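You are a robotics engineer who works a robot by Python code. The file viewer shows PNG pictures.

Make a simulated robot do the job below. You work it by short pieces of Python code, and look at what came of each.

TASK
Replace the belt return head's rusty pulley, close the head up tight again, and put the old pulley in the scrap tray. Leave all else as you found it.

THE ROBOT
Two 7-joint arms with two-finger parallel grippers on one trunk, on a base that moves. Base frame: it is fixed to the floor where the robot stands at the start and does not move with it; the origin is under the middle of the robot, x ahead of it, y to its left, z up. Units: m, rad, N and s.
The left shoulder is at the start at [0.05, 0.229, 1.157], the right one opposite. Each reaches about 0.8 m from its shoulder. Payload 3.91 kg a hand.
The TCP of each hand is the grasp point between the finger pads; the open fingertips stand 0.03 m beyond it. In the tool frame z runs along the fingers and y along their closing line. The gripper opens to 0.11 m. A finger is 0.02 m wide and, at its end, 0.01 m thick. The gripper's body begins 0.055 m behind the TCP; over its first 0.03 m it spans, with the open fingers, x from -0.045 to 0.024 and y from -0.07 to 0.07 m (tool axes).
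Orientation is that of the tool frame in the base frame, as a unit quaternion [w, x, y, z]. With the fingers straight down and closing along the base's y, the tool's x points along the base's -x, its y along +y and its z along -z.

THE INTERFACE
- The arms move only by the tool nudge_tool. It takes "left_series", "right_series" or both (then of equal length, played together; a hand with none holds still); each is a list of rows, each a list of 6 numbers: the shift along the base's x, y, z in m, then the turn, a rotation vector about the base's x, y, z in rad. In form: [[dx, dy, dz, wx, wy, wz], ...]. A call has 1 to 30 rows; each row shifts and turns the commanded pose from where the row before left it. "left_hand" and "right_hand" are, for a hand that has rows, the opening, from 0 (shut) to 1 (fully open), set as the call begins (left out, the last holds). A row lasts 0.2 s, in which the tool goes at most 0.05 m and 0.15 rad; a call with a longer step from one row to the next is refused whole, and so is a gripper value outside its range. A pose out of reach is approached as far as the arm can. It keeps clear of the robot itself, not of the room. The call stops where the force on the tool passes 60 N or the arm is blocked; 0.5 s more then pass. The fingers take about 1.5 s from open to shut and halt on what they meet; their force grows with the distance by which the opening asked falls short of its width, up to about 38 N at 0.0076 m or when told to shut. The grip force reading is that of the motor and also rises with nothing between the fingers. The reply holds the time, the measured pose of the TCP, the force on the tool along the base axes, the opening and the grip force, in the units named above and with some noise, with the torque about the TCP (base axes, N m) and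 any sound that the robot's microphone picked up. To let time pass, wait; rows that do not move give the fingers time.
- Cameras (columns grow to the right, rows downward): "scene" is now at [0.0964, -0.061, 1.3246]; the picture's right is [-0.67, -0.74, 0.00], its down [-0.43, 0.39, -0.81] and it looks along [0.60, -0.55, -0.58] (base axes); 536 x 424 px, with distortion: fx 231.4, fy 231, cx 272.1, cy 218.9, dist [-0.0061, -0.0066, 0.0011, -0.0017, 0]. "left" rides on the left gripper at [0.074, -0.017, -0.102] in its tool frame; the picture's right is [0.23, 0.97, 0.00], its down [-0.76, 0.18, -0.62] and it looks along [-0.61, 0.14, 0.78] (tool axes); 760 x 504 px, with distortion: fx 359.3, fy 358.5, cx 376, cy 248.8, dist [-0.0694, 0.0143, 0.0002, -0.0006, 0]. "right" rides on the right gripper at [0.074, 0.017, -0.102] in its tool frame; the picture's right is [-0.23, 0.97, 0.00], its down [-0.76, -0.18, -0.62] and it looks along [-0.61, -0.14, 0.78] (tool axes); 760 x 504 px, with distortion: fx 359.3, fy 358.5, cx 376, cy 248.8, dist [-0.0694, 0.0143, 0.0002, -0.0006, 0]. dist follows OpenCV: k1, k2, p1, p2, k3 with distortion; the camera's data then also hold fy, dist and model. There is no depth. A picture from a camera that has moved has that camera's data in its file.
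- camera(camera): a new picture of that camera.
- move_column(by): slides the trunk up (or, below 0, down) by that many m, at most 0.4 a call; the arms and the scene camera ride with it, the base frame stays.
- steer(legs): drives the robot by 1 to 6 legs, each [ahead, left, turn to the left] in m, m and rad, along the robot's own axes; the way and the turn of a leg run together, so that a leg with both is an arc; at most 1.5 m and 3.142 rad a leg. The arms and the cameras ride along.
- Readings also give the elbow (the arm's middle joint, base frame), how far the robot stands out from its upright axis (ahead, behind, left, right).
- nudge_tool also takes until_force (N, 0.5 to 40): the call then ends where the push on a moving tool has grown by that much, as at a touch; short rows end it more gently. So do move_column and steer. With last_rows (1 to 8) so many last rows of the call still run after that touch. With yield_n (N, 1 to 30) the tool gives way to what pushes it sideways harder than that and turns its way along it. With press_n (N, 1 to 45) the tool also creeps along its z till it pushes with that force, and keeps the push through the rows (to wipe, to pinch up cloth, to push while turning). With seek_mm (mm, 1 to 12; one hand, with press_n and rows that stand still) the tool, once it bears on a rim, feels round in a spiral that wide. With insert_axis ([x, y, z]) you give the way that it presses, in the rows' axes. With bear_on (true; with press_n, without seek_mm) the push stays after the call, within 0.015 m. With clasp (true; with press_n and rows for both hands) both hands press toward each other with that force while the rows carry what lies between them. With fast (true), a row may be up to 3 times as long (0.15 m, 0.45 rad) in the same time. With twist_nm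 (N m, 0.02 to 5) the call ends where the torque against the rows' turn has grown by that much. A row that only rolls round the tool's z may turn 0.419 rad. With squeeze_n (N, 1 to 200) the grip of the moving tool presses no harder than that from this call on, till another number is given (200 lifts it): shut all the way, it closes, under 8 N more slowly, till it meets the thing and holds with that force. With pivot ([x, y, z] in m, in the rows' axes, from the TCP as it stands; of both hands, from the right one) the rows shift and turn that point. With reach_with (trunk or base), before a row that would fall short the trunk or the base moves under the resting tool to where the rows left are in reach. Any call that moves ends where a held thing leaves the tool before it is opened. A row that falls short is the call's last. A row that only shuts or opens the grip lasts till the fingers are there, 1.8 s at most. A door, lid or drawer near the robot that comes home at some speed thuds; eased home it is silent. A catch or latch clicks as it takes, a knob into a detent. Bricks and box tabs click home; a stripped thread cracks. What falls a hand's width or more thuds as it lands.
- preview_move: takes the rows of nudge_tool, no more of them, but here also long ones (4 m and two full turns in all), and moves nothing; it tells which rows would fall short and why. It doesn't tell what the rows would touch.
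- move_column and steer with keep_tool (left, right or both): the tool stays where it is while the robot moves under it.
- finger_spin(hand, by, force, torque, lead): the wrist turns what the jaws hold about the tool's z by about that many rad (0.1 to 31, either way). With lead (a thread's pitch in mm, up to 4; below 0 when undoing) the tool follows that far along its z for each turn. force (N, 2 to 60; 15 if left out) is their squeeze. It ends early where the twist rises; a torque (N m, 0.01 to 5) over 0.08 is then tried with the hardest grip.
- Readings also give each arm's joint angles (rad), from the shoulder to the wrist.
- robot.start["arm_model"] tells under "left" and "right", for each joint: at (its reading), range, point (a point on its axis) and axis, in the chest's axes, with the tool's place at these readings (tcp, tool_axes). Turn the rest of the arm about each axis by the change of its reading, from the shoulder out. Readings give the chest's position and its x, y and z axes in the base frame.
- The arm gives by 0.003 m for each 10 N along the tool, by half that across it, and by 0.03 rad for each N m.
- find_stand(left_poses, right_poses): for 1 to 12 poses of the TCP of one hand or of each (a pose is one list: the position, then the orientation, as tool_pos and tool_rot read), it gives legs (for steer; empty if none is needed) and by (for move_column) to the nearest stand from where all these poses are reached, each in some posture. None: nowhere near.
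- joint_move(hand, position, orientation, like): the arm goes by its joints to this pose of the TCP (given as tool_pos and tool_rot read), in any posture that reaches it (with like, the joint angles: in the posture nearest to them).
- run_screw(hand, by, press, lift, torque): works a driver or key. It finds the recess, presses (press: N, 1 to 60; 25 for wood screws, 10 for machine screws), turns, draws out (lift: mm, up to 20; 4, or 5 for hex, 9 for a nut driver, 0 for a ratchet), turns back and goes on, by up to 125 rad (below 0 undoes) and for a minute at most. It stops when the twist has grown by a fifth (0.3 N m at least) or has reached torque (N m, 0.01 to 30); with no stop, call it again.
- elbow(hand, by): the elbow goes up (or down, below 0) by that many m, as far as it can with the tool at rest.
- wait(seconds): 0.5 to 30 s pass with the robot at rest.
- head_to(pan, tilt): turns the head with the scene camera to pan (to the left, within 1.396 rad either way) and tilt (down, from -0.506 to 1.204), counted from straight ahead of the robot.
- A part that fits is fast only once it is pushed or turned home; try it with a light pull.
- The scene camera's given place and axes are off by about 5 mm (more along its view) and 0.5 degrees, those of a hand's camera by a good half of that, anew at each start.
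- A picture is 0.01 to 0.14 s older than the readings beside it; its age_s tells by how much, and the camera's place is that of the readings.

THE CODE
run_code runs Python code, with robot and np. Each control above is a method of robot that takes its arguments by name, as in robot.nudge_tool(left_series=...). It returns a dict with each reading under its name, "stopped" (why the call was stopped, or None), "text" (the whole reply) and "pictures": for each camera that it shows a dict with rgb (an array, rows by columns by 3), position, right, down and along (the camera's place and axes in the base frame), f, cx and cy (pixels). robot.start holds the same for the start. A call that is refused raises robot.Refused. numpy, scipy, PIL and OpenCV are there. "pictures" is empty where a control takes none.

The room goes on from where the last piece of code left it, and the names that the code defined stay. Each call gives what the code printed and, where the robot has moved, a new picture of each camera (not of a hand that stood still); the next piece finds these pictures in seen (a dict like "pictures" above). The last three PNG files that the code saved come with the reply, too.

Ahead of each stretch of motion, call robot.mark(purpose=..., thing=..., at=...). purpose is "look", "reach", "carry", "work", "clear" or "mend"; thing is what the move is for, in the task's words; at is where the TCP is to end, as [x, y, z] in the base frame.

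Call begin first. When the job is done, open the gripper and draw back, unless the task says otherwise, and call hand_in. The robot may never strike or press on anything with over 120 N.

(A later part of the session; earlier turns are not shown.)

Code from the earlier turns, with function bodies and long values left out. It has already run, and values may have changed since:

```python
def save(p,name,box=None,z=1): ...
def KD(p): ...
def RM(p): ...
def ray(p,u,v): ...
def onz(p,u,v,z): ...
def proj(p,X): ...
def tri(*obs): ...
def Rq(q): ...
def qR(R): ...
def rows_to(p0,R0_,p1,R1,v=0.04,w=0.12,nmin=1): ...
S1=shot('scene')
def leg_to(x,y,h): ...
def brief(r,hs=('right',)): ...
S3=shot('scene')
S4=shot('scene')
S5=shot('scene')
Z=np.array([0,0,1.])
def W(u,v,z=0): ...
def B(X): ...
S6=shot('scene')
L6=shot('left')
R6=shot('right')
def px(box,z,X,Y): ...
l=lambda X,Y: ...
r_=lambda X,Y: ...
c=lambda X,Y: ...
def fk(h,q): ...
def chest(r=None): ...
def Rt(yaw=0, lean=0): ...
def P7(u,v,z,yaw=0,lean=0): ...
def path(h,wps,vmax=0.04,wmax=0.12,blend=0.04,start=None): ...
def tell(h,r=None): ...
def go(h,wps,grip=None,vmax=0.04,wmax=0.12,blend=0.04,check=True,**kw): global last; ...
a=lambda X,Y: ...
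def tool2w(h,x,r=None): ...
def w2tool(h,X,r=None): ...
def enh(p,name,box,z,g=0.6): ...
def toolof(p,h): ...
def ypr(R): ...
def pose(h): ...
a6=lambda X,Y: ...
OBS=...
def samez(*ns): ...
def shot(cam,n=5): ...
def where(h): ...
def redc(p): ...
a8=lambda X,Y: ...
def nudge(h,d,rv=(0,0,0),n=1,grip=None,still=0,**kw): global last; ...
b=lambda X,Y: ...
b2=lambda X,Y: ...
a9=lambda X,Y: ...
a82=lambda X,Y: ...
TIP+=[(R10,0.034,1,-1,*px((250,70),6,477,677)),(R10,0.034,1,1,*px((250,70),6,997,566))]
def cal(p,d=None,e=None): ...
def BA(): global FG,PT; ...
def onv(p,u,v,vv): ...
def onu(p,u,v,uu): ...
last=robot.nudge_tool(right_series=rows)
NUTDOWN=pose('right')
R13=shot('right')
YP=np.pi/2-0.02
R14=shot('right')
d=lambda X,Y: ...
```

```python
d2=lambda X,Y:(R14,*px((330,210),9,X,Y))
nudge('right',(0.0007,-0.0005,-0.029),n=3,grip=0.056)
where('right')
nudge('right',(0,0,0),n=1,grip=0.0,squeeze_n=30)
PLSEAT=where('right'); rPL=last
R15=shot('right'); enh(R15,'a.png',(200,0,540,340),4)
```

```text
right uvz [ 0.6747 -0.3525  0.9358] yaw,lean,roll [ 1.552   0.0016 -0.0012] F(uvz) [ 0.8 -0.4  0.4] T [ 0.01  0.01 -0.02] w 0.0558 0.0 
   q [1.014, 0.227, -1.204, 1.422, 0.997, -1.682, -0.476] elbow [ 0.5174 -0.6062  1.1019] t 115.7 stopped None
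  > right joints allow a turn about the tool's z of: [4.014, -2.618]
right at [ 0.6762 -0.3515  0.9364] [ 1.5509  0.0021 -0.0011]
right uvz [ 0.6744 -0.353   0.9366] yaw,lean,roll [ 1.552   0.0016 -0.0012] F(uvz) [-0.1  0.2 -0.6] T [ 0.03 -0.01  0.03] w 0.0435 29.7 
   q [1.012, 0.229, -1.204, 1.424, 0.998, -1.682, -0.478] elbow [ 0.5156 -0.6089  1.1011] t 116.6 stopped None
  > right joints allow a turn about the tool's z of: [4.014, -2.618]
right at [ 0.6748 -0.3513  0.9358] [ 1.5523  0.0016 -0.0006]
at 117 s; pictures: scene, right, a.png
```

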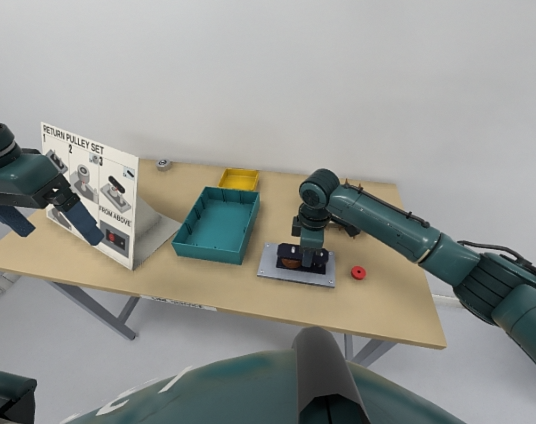

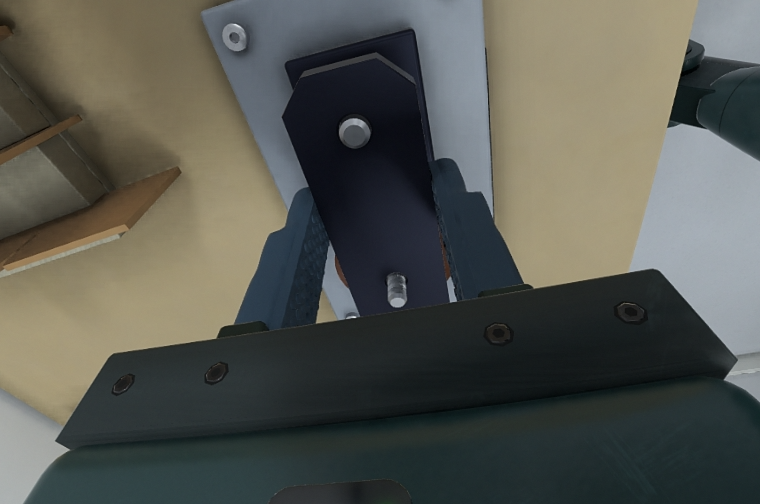

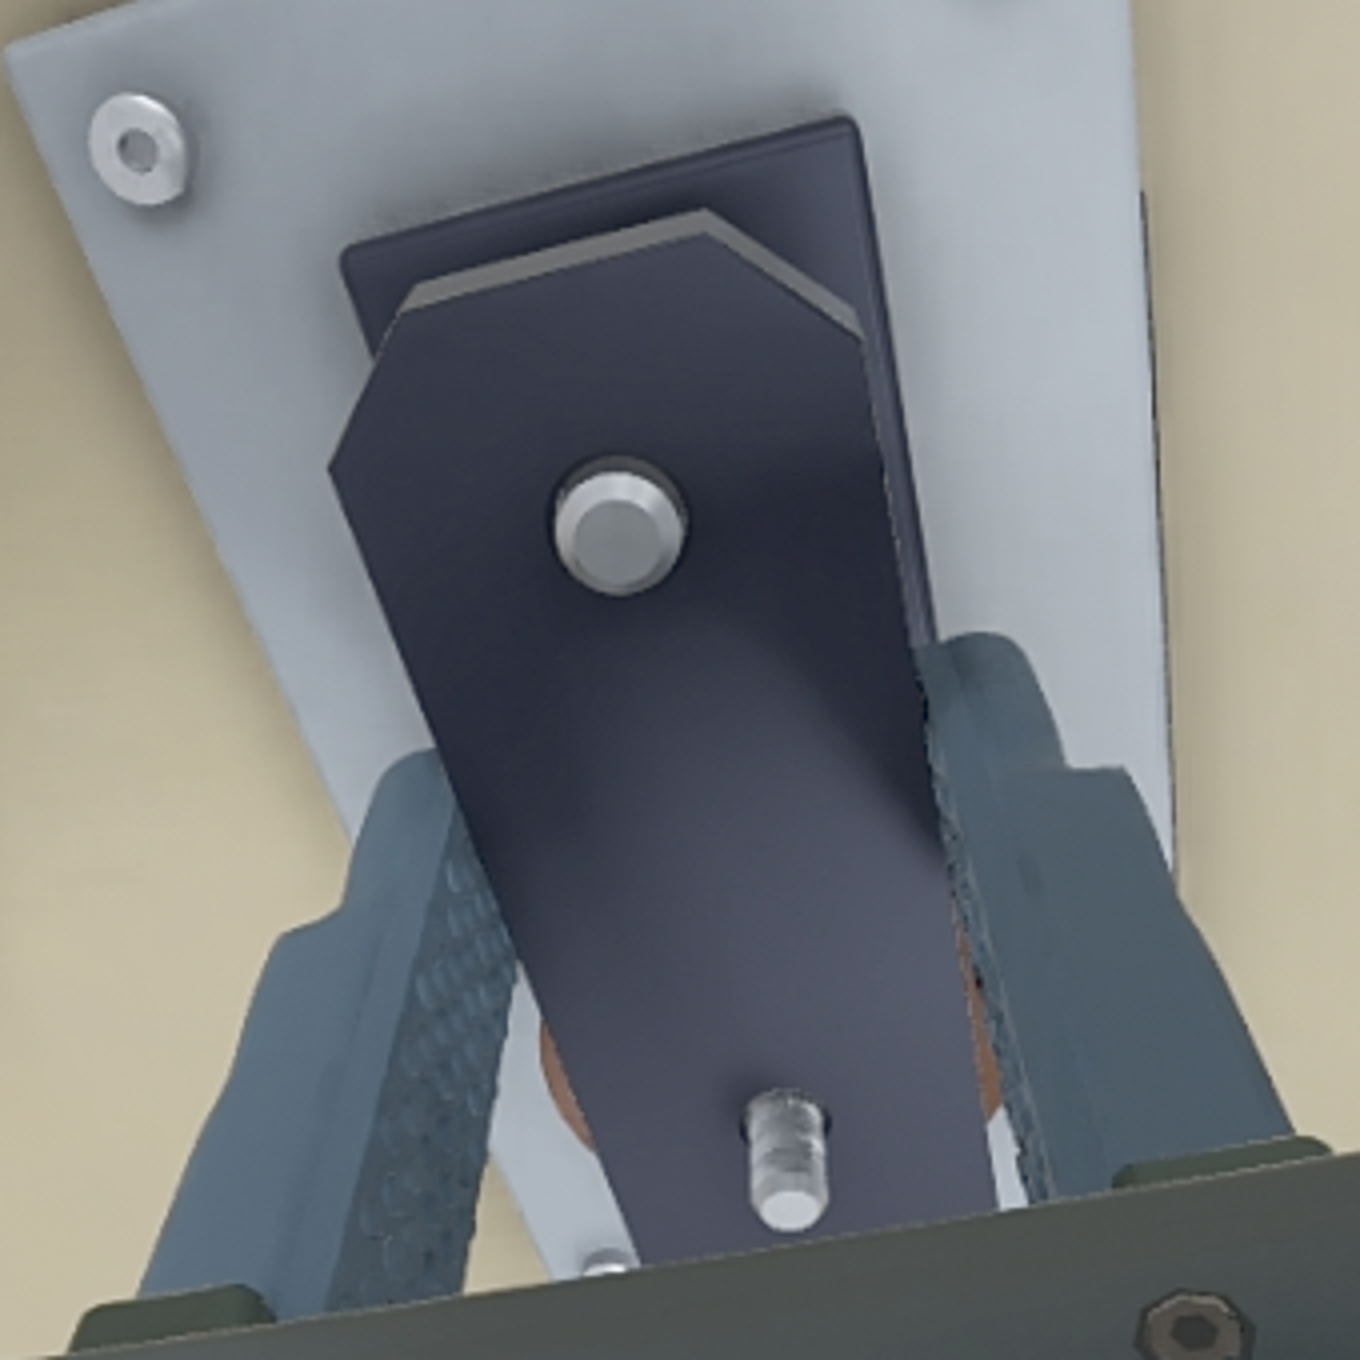

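```python
robot.mark(purpose="carry",thing="top plate of the belt return head",at=list(W(0.56,-0.6,1.06)))
nudge('right',(0,0,0.028),n=6,until_force=15)
PLHOV=where('right'); rPH=last
R16=shot('right'); enh(R16,'a.png',(200,0,540,340),4)
```

```text
right uvz [ 0.6744 -0.3528  0.9645] yaw,lean,roll [ 1.5532  0.0016 -0.0012] F(uvz) [-0.9  0.  -0.9] T [-0.02  0.    0.  ] w 0.0436 29.7 
   q [1.047, 0.232, -1.176, 1.464, 1.028, -1.742, -0.459] elbow [ 0.5252 -0.6113  1.1128] t 118.2 stopped None
  > right joints allow a turn about the tool's z of: [3.665, -2.618]
right at [ 0.6743 -0.3516  0.9632] [ 1.5505  0.0013 -0.0031]
at 118 s; pictures: scene, right, a.png
```

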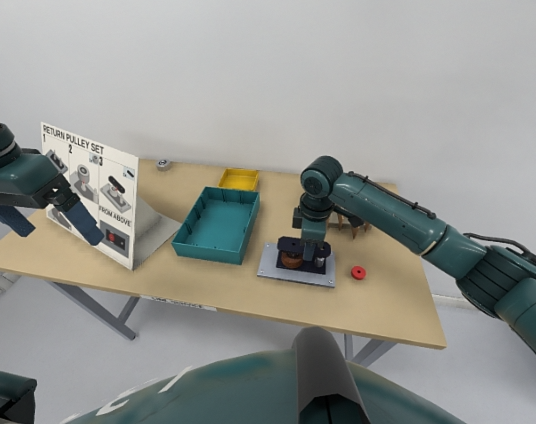

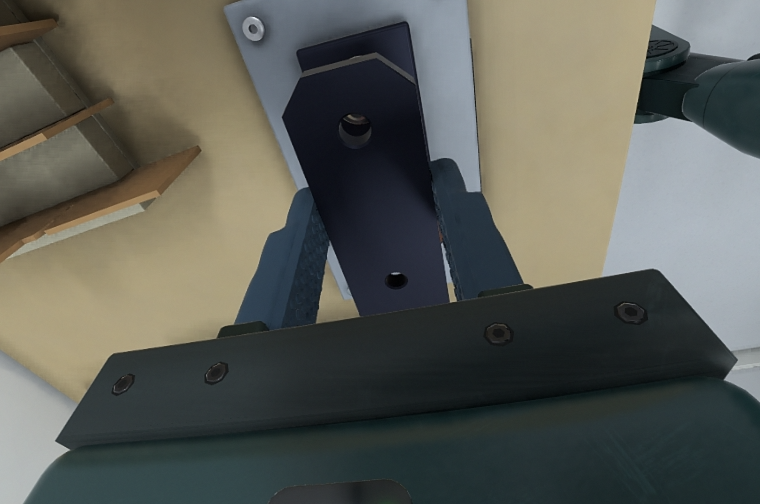

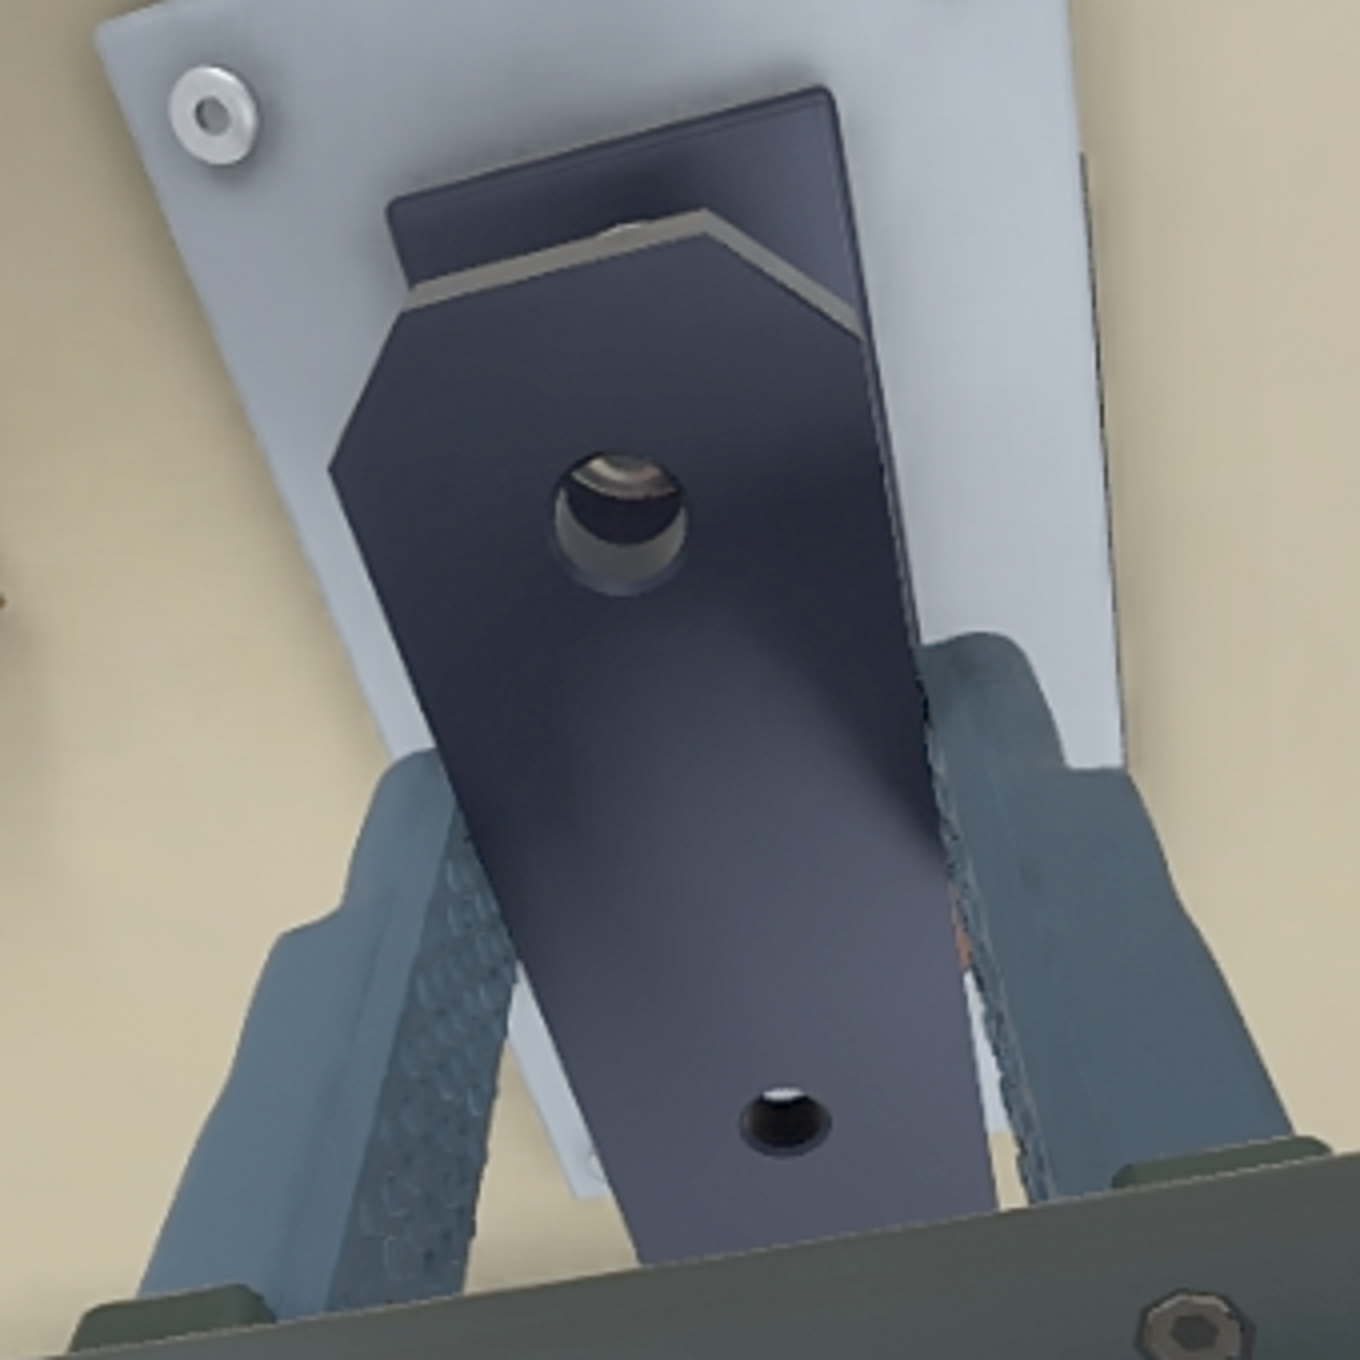

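```python
ZT=0.863
cR6=cal(R6);cS6=cal(S6);cS1=cal(S1);cL6=cal(L6);cS3=cal(S3);cS4=cal(S4);cS5=cal(S5)
print('skirting foot',B(onz(cR6,*px((210,130),4.5,500,315),0)),B(onz(cR6,*px((210,130),4.5,900,243),0)),B(onz(cS6,480,308,0)))
print('room corner',B(onz(cS1,108,280,0)),B(onz(cS4,338,318,0)),'left wall',B(onz(cS4,20,358,0)),B(onz(cS4,160,339,0)))
print('bench NL',B(onz(cL6,737,212,ZT)),B(onz(cS1,120.5,264,ZT)),'NR',B(onz(cR6,432,88,ZT)),'back',B(onz(cS6,396,184,ZT)),B(onz(cS6,140,159,ZT)))
print('legs',B(onz(cL6,510,92,0)),B(onz(cS1,195,381,0)),B(onz(cR6,412,36,0)))
print('new',B(onz(cS6,162.3,162,ZT+0.026)))
print('sheet foot',B(onz(cL6,414,161.5,ZT)),B(onz(cL6,334,261,ZT)),B(onz(cS1,176,229.5,ZT)))
print('sheet top',[B(tri((cS6,*a_),(cS3,*b_),(cS1,*c_))[0]) for a_,b_,c_ in [((41,121.5),(40,154),(194.7,145.5)),((138.5,157),(176.2,184.7),(307.3,165.8))]])
print('machine',B(onz(cS5,292,368,0)),B(onz(cS5,328,422,0)))
r=robot.preview_move(left_series=[[0.01,0,0,0,0,0]]);print({k:v for k,v in r.items() if k!='pictures'})
S7=shot('scene',8); save(S7,'a.png',(130,145,270,205),10)
```

```text
skirting foot [ 1.0888 -1.0727  0.    ] [ 1.0938 -0.7152  0.    ] [ 1.1039 -1.5087  0.    ]
room corner [1.1298 1.5198 0.    ] [1.1343 1.5172 0.    ] left wall [-1.3274  1.5536  0.    ] [-0.3593  1.5657  0.    ]
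bench NL [0.544  0.5627 0.863 ] [0.5369 0.5619 0.863 ] NR [ 0.5191 -0.666   0.863 ] back [ 1.0966 -0.6808  0.863 ] [1.1121 0.3922 0.863 ]
legs [0.6262 0.5339 0.    ] [0.6137 0.5294 0.    ] [ 0.5934 -0.6261  0.    ]
new [1.0658 0.2542 0.889 ]
sheet foot [0.5901 0.1021 0.863 ] [0.7676 0.037  0.863 ] [0.7333 0.5001 0.863 ]
sheet top [array([0.8699, 0.4473, 1.1289]), array([0.7275, 0.0514, 1.128 ])]
machine [-0.6743 -1.3041  0.    ] [-0.6856 -0.9285  0.    ]
{'stopped': None, 'text': 'every row is in reach', 'every row is in reach': ''}
at 118 s; pictures: scene, a.png
```

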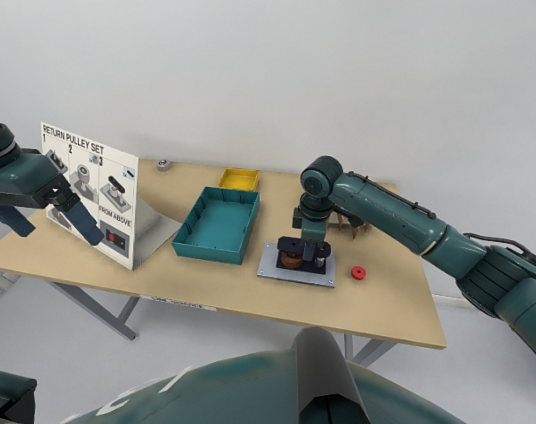

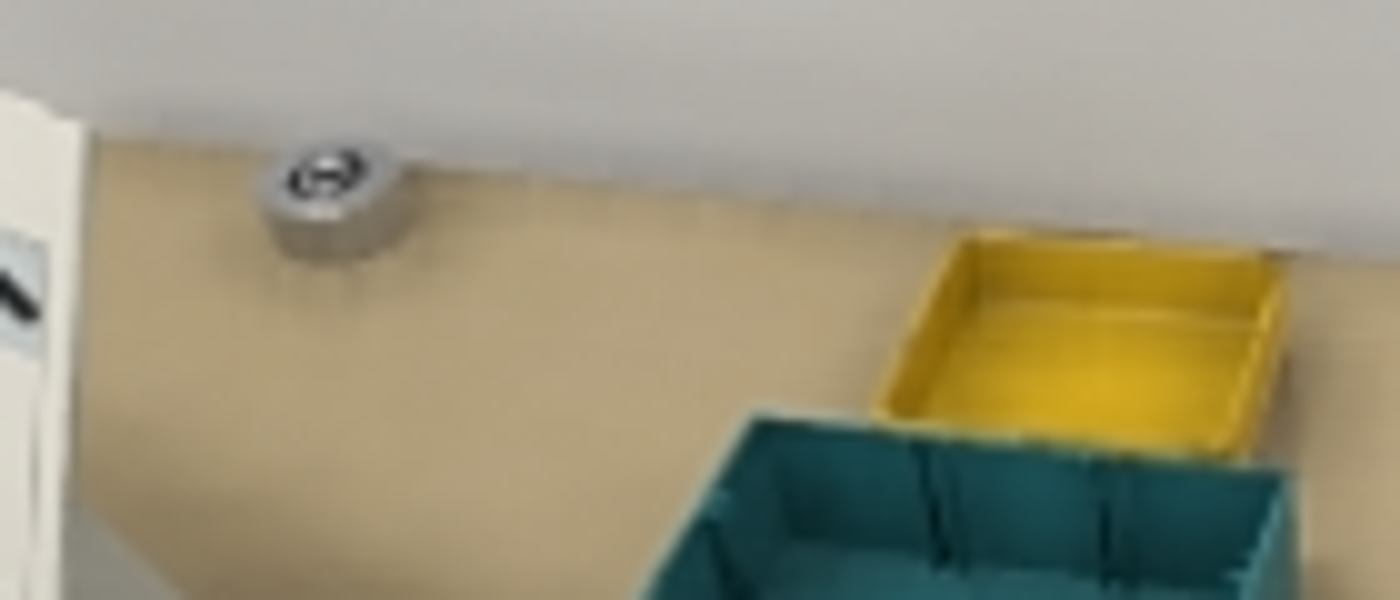

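```python
def go2(lw,rw,lg=None,rg=None,vmax=0.04,wmax=0.12,blend=0.04):
    global last
    a=path('left',lw,vmax,wmax,blend);b_=path('right',rw,vmax,wmax,blend);n=max(len(a),len(b_))
    a+=[[0.]*6]*(n-len(a));b_+=[[0.]*6]*(n-len(b_))
    t=robot.preview_move(left_series=a,right_series=b_)['text']
    if 'every row is in reach' not in t: print(t); raise RuntimeError('reach')
    kw={}
    if lg is not None: kw['left_hand']=lg/0.11
    if rg is not None: kw['right_hand']=rg/0.11
    last=robot.nudge_tool(left_series=a,right_series=b_,**kw); tell('left');tell('right')
robot.mark(purpose="reach",thing="rusty pulley",at=list(W(0.675,-0.3147,0.917)))
go2([(W(0.57,-0.12,1.12),Rt(-1.57))],[(W(0.67,-0.37,1.02),Rt(YP)),(W(0.54,-0.62,1.07),Rt(YP))],lg=0.08)
L8=shot('left'); enh(L8,'a.png',(0,0,380,340),3.5,0.5)
```

```text
left uvz [ 0.5677 -0.1208  1.12  ] yaw,lean,roll [-1.5712  0.0012  0.0016] F(uvz) [0.1 1.2 0. ] T [ 0.    0.   -0.01] w 0.0799 0.1 
   q [1.506, 0.958, -1.314, 2.147, 1.649, -1.761, -0.396] elbow [0.4347 0.1445 1.2513] t 121.7 stopped None
  > left joints allow a turn about the tool's z of: [2.618, -3.316]
  > right joints allow a turn about the tool's z of: [3.491, -2.269]
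right uvz [ 0.5399 -0.6218  1.07  ] yaw,lean,roll [ 1.552  -0.0016  0.0012] F(uvz) [-0.2  0.4 -1.6] T [-0.02  0.03  0.  ] w 0.0436 29.7 
   q [1.122, 1.297, -1.07, 2.267, 1.525, -1.7, -0.6] elbow [ 0.351  -0.8526  1.224 ] t 121.7 stopped None
  > left joints allow a turn about the tool's z of: [2.618, -3.316]
  > right joints allow a turn about the tool's z of: [3.491, -2.269]
at 122 s; pictures: scene, right, left, a.png
```

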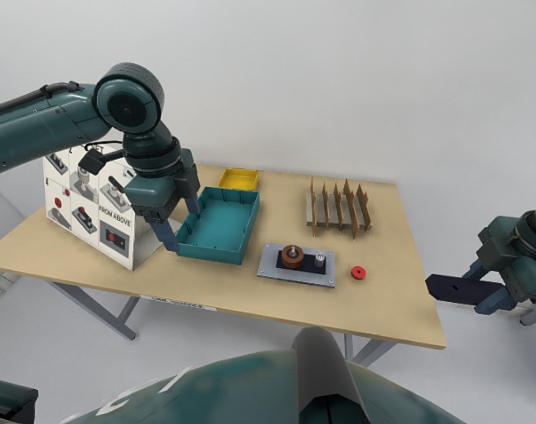

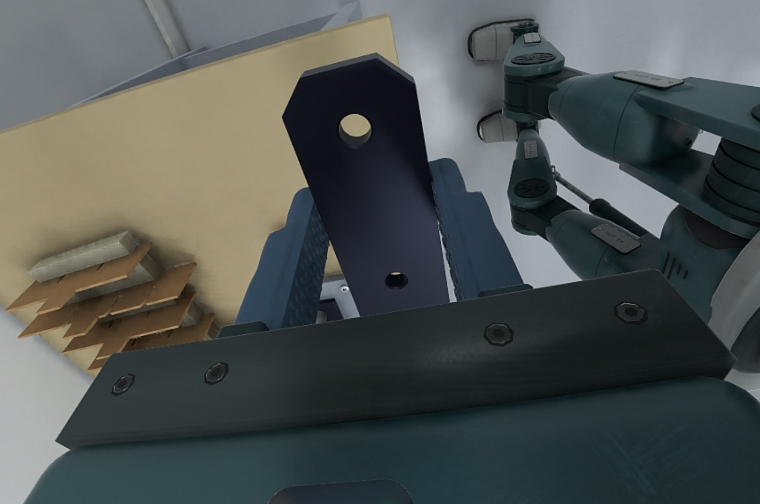

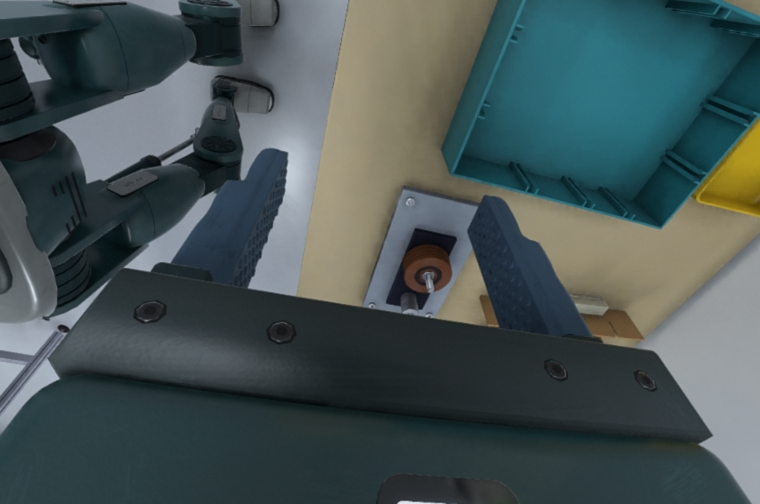

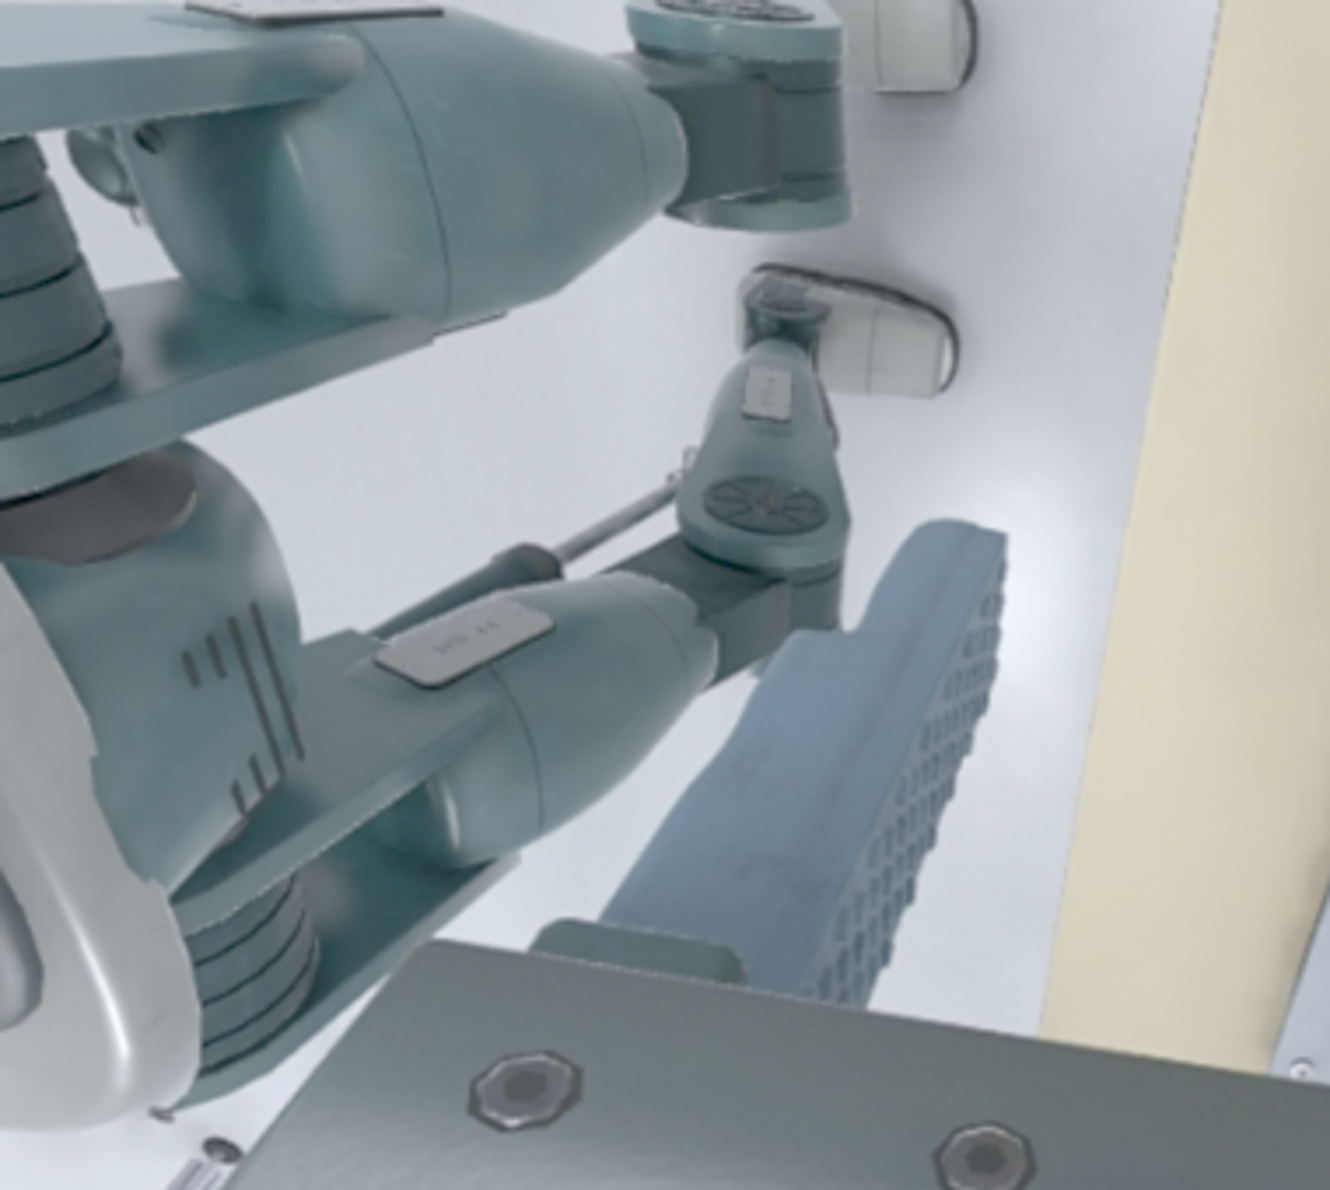

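```python
R17=shot('right'); cL8=cal(L8);cR17=cal(R17); c0=B(last['chest position'])*[1,1,0]
print(c0)
print('toe',B(onz(cL8,274,100,0))-c0,B(onz(cR17,477,127,0))-c0,B(onz(cR17,468,42,0))-c0)
print('knee',B(onv(cL8,242,150,c0[1]-0.08))-c0,B(onv(cR17,509,200,c0[1]+0.08))-c0, B(onv(cL8,242,50,c0[1]+0.08))-c0)
print('pelvis',B(onv(cL8,85,185,c0[1]))-c0,B(onv(cR17,660,245,c0[1]))-c0, B(tri((cL8,76,200),(cR17,672,268))[0])-c0)
print('hip R',B(onv(cL8,90,270,c0[1]-0.13))-c0,'belt',B(onv(cL8,56,295,c0[1]-0.1))-c0,B(onv(cL8,27,220,c0[1]))-c0)
print('thigh R',B(onv(cL8,155,238,c0[1]-0.16))-c0)
go('left',[(W(0.675,-0.3147,1.02),Rt(-1.57)),(W(0.675,-0.3147,0.975),Rt(-1.57))],blend=0.03)
where('left')
L9=shot('left'); enh(L9,'a.png',(240,40,540,280),5)
```

```text
[ 0.198  -0.3312  0.    ]
toe [ 0.1021 -0.1266  0.    ] [0.0999 0.1246 0.    ] [ 0.1022 -0.1381  0.    ]
knee [ 0.1426 -0.08    0.4969] [0.1475 0.08   0.5246] [0.09   0.08   0.3283]
pelvis [0.0434 0.     0.8339] [ 0.0303 -0.      0.8152] [ 0.0463 -0.0052  0.8614]
hip R [ 0.0304 -0.13    0.8556] belt [ 0.0416 -0.1     0.9308] [0.0318 0.     0.9157]
thigh R [ 0.0603 -0.16    0.7318]
left uvz [ 0.6756 -0.3142  0.976 ] yaw,lean,roll [-1.574   0.006  -0.0019] F(uvz) [-0.4 -0.5  0.9] T [-0.03  0.    0.  ] w 0.0799 0.0 
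   q [1.332, 0.237, -1.536, 1.426, 1.346, -1.513, -0.394] elbow [ 0.5458 -0.0446  1.1867] t 124.0 stopped None
  > left joints allow a turn about the tool's z of: [2.618, -3.491]
left at [ 0.6771 -0.3142  0.9751] [-1.5712  0.0036  0.0007]
at 124 s; pictures: scene, left, a.png
```

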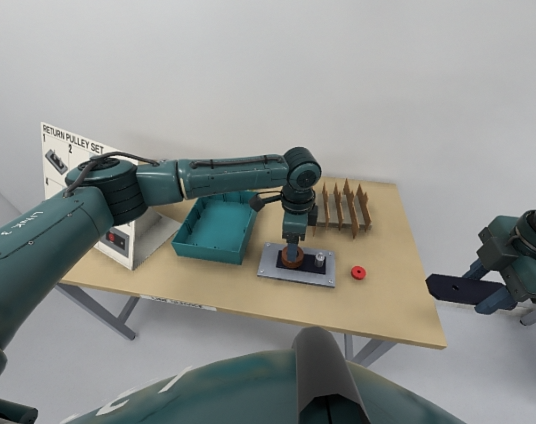

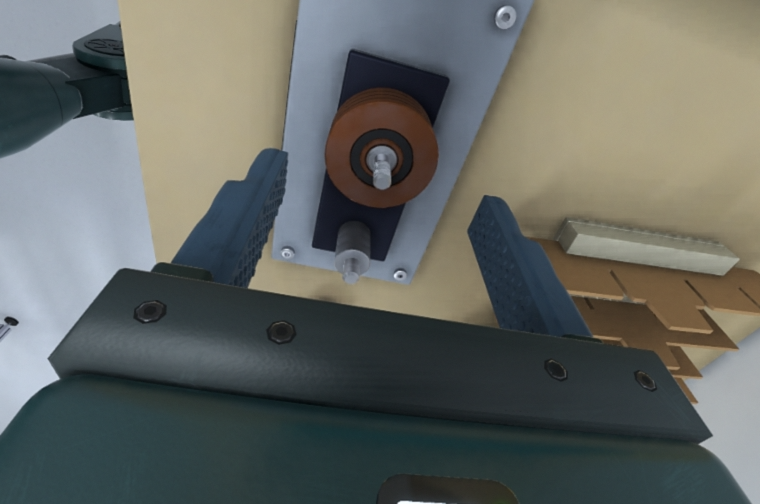

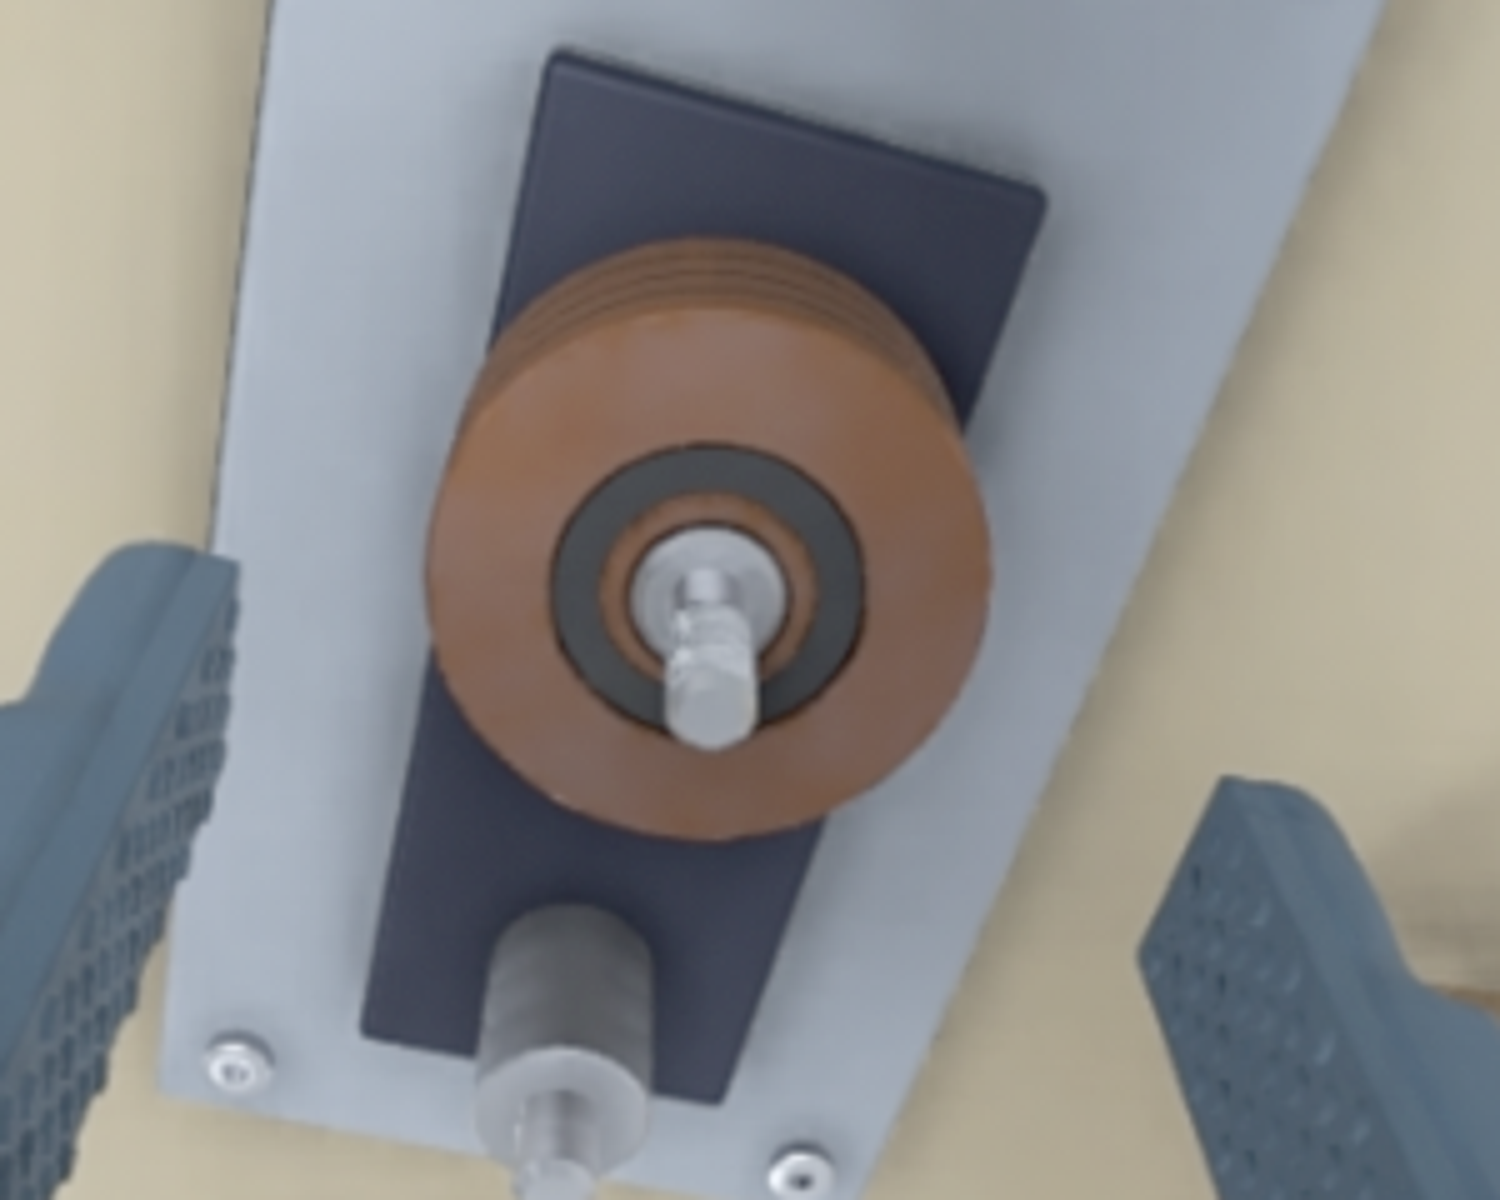

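```python
e=lambda X,Y:(L9,*px((240,40),5,X,Y))
OBS['sNR'].append(e(235,1072));OBS['sFR']+=[e(801,1181),d(13,49)];OBS['sFL']+=[(L9,505.7,17.3),d2(207,718)];OBS['sNL'].append(d2(1252,545))
OBS['stud']=[e(711,714),d(784,1301)];OBS['pin']+=[d(577,473)]
OBS['plFR'].append(d(248,393));OBS['plFL'].append(d2(316,694));OBS['plFL2'].append(d2(498,780));OBS['plNL2'].append(d2(866,716));OBS['plNL'].append(d2(1001,584))
TIP+=[(L9,0.0799,1,-1,*px((240,40),5,240,563)),(L9,0.0799,1,1,*px((240,40),5,1224,775)),(L9,0.0799,-1,1,*px((240,40),5,1137,957))]
BA()
cL9=cal(L9); AX=PT['stud'].copy()
from scipy.ndimage import map_coordinates
def circ(p,pts,z):
    Q=np.array([onz(p,u,v,z) for u,v in pts])[:,:2]
    x=np.linalg.lstsq(np.c_[2*Q,np.ones(len(Q))],(Q**2).sum(1),rcond=None)[0]
    return B([x[0],x[1],z]),2*np.sqrt(x[2]+x[0]**2+x[1]**2)
E=lambda L:[e(*q)[1:] for q in L]
for z in(0.906,0.909,0.911):
    print(circ(cL9,E([(551,590),(866,590),(708,441),(600,700),(820,696)]),z),circ(cL9,E([(425,575),(992,575),(708,303),(708,841)]),z),circ(cL9,E([(632,597),(785,597),(708,526)]),z))
print(B(L9['e'][:3]))
print('bottom',B(onv(cL9,*e(708,235)[1:],B(AX)[1]+0.027)),'black',B(onz(cL9,*e(360,1032)[1:],0.879)))
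```

```text
{'left': array([-0.0036,  0.0002,  0.0008, -0.0001,  0.0019, -0.0039]), 'right': array([-0.0004,  0.0003,  0.0009, -0.    , -0.0002,  0.0006]), 'scene': array([0.0022, 0.0023, 0.0075, 0.0019, 0.0062, 0.007 ])} [-0.0005  0.0009 -0.0004] rms 0.5817625425006094
nut [ 0.6754 -0.3149  0.9407] [0.7, 0.6, 0.4, 0.2]
sNL [ 0.6338 -0.2413  0.8765] [1.0, 1.1, 0.3, 0.4, 0.1]
sFL [ 0.7198 -0.2432  0.8766] [0.1, 0.5, 0.1, 0.4, 0.3, 0.2]
sNR [ 0.6303 -0.4172  0.8764] [0.1, 0.6, 0.2, 0.4]
sFR [ 0.7163 -0.4183  0.8765] [0.5, 0.5, 0.3, 0.4, 0.3]
pin [ 0.6738 -0.3849  0.9247] [0.2, 0.6, 0.1, 0.1]
plFR [ 0.6953 -0.3951  0.9209] [0.4, 0.6, 0.0, 0.2]
plFL [ 0.6977 -0.2857  0.9208] [0.8, 0.1, 0.1, 0.2, 0.2, 0.2, 0.5]
plFL2 [ 0.6879 -0.2754  0.9209] [0.5, 1.1, 0.1, 0.2, 0.6, 0.3]
plNL2 [ 0.664  -0.275   0.9207] [0.3, 0.8, 0.3, 0.4, 0.2, 0.2]
plNL [ 0.654  -0.2847  0.9207] [0.4, 0.8, 0.1, 0.1, 0.1, 0.4]
bFL [ 0.7309 -0.2318  0.8722] [0.2, 0.2, 0.2]
stud [ 0.6754 -0.3147  0.9339] [0.3, 0.3]
(array([ 0.676 , -0.3164,  0.906 ]), np.float64(0.03230069390814427)) (array([ 0.6759, -0.3163,  0.906 ]), np.float64(0.05796311530532266)) (array([ 0.676 , -0.3165,  0.906 ]), np.float64(0.015542278607754116))
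(array([ 0.6756, -0.315 ,  0.909 ]), np.float64(0.03173151630795362)) (array([ 0.6756, -0.315 ,  0.909 ]), np.float64(0.05694173455848066)) (array([ 0.6756, -0.3151,  0.909 ]), np.float64(0.015268404713095967))
(array([ 0.6754, -0.3142,  0.911 ]), np.float64(0.03135206457450891)) (array([ 0.6753, -0.3141,  0.911 ]), np.float64(0.056260814060581345)) (array([ 0.6754, -0.3143,  0.911 ]), np.float64(0.015085822116747022))
[-0.0008  0.0006  0.0002]
bottom [ 0.6691 -0.2877  0.8824] black [ 0.6474 -0.4031  0.879 ]
at 124 s; pictures: none, as the robot has not moved
```

```python
LEAN=0.35
def tcp_for(pad,R,d=0.018): return np.array(pad)-R.apply([0,0,d])
RA=Rt(-1.57,LEAN); GA=tcp_for(W(0.6757,-0.3149,0.900),RA)
go('left',[(GA+Z*0.035,RA),(GA,RA)],grip=0.074,vmax=0.02,blend=0.01)
where('left')
L10=shot('left'); enh(L10,'a.png',(240,60,540,300),5)
print((proj(cal(L10),AX)+0.5-[240,60])*5)
```

```text
left uvz [ 0.673  -0.3102  0.9162] yaw,lean,roll [-1.5714  0.3434 -0.0076] F(uvz) [ 0.2 -0.4  0.5] T [ 0.01 -0.02  0.  ] w 0.0741 0.2 
   q [1.119, 0.394, -1.44, 1.463, 1.353, -1.187, -0.572] elbow [0.5094 0.0025 1.1331] t 125.8 stopped None
  > left joints allow a turn about the tool's z of: [2.443, -3.665]
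left at [ 0.6747 -0.3093  0.9178] [-1.5707  0.3428 -0.0067]
[ 704.0647 1122.7884]
at 126 s; pictures: scene, left, a.png
```

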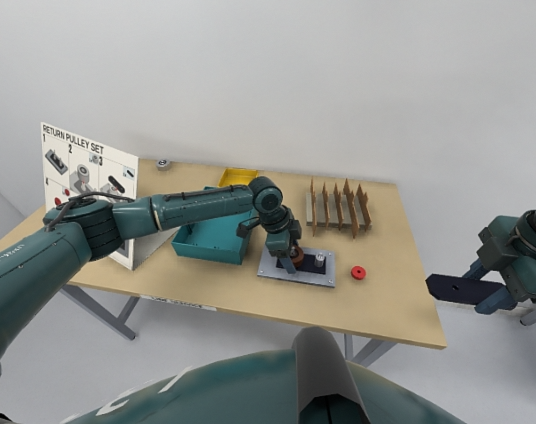

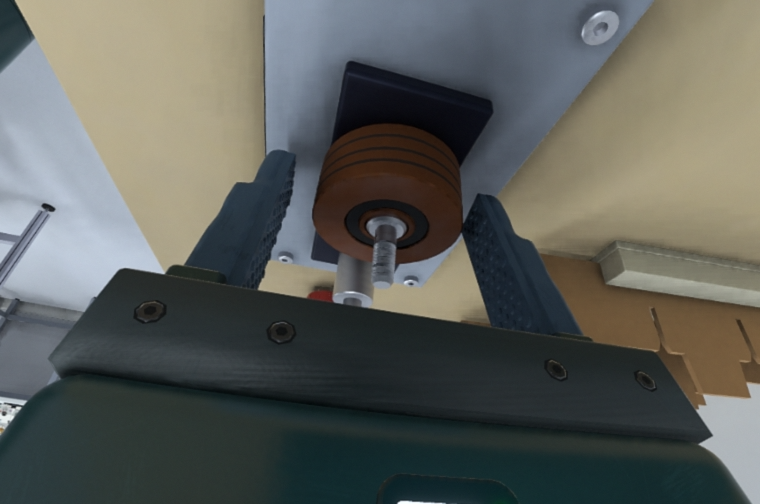

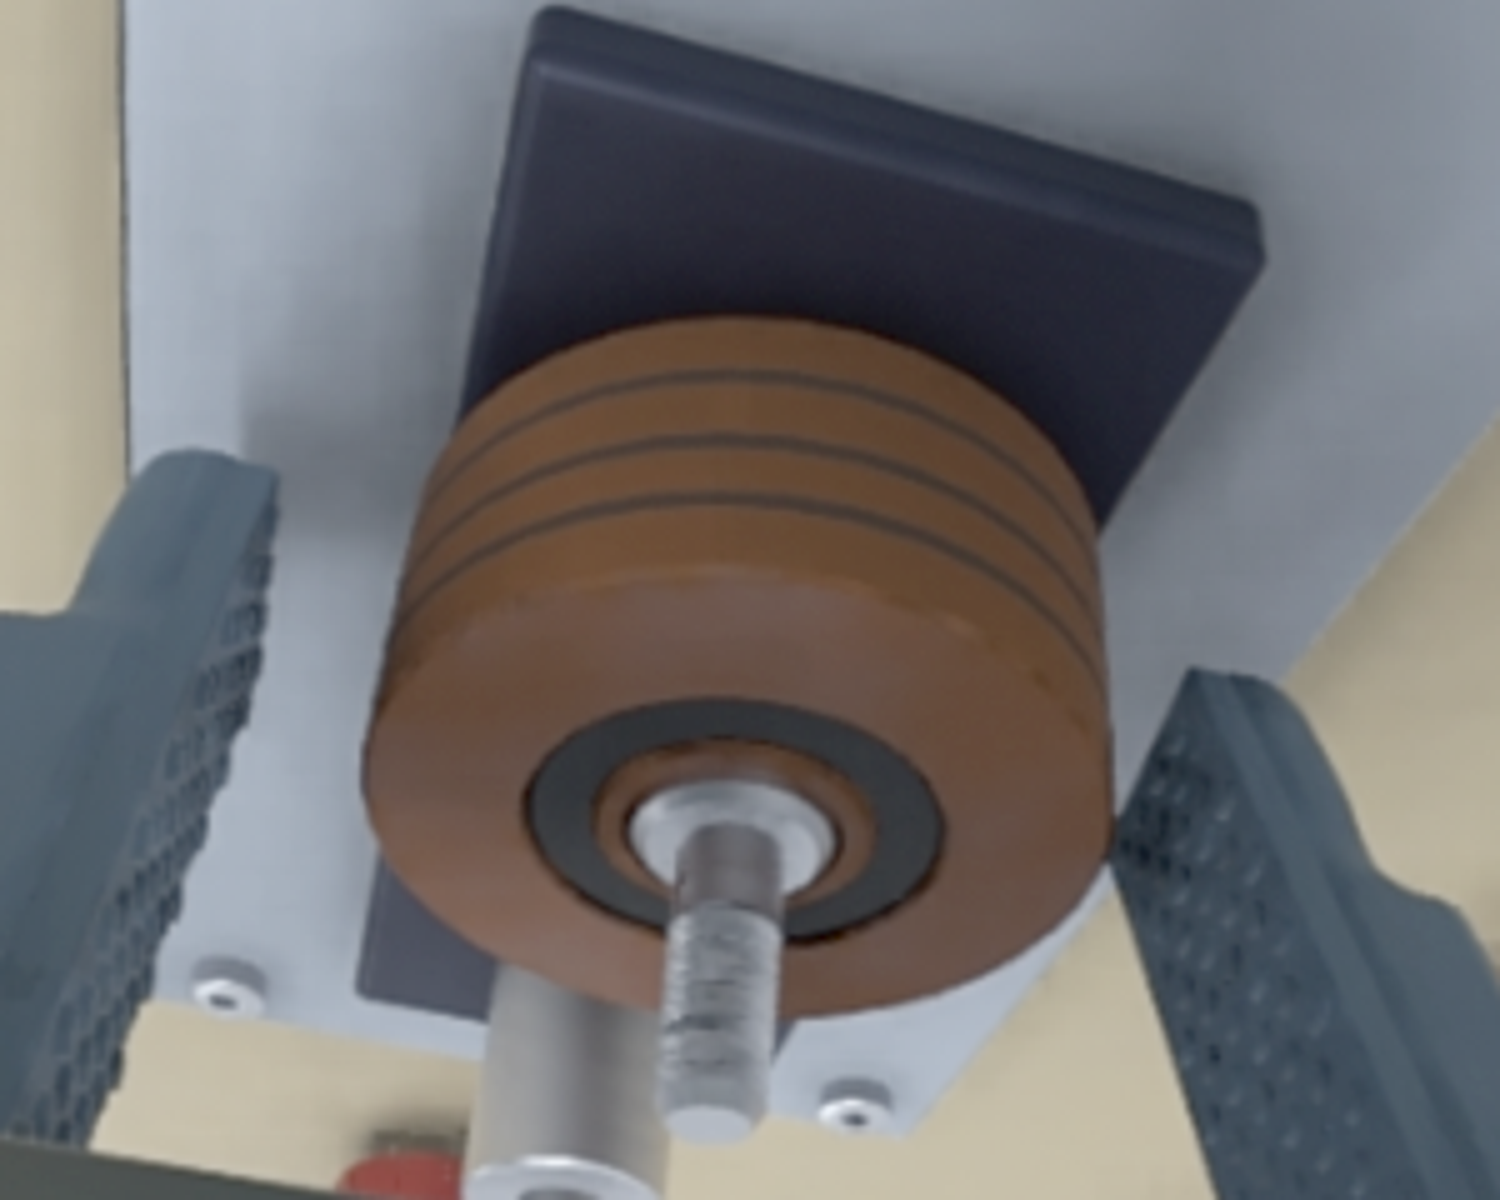

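```python
nudge('left',(0.001,0,0),n=1,grip=0.0,squeeze_n=30,still=3)
PUSEAT=where('left'); rPU=last; L11=shot('left')
robot.mark(purpose="carry",thing="rusty pulley",at=list(W(0.985,-0.085,0.903)))
nudge('left',(0,0,0.062),n=10,until_force=18)
PUHOV=where('left'); L12=shot('left'); enh(L11,'a.png',(240,60,540,300),3); enh(L12,'b.png',(240,60,540,300),3)
```

```text
left uvz [ 0.6759 -0.3086  0.9174] yaw,lean,roll [-1.5707  0.3531 -0.0048] F(uvz) [-0.2  0.   0.5] T [-0.01 -0.03 -0.03] w 0.0566 25.4 
   q [1.115, 0.4, -1.436, 1.461, 1.354, -1.18, -0.581] elbow [0.5114 0.0034 1.1309] t 126.6 stopped None
  > left joints allow a turn about the tool's z of: [2.443, -3.665]
left at [ 0.6771 -0.309   0.9174] [-1.57    0.3505 -0.004 ]
left uvz [ 0.6768 -0.3092  0.9779] yaw,lean,roll [-1.5706  0.3503 -0.0052] F(uvz) [ 0.9  0.2 -2.2] T [ 0.01 -0.01 -0.03] w 0.0567 29.3 
   q [1.216, 0.426, -1.4, 1.552, 1.424, -1.276, -0.515] elbow [0.5176 0.0124 1.1615] t 129.6 stopped None
  > left joints allow a turn about the tool's z of: [2.443, -3.491]
left at [ 0.6744 -0.3084  0.9797] [-1.5707  0.3508 -0.0072]
at 130 s; pictures: scene, left, a.png, b.png
```

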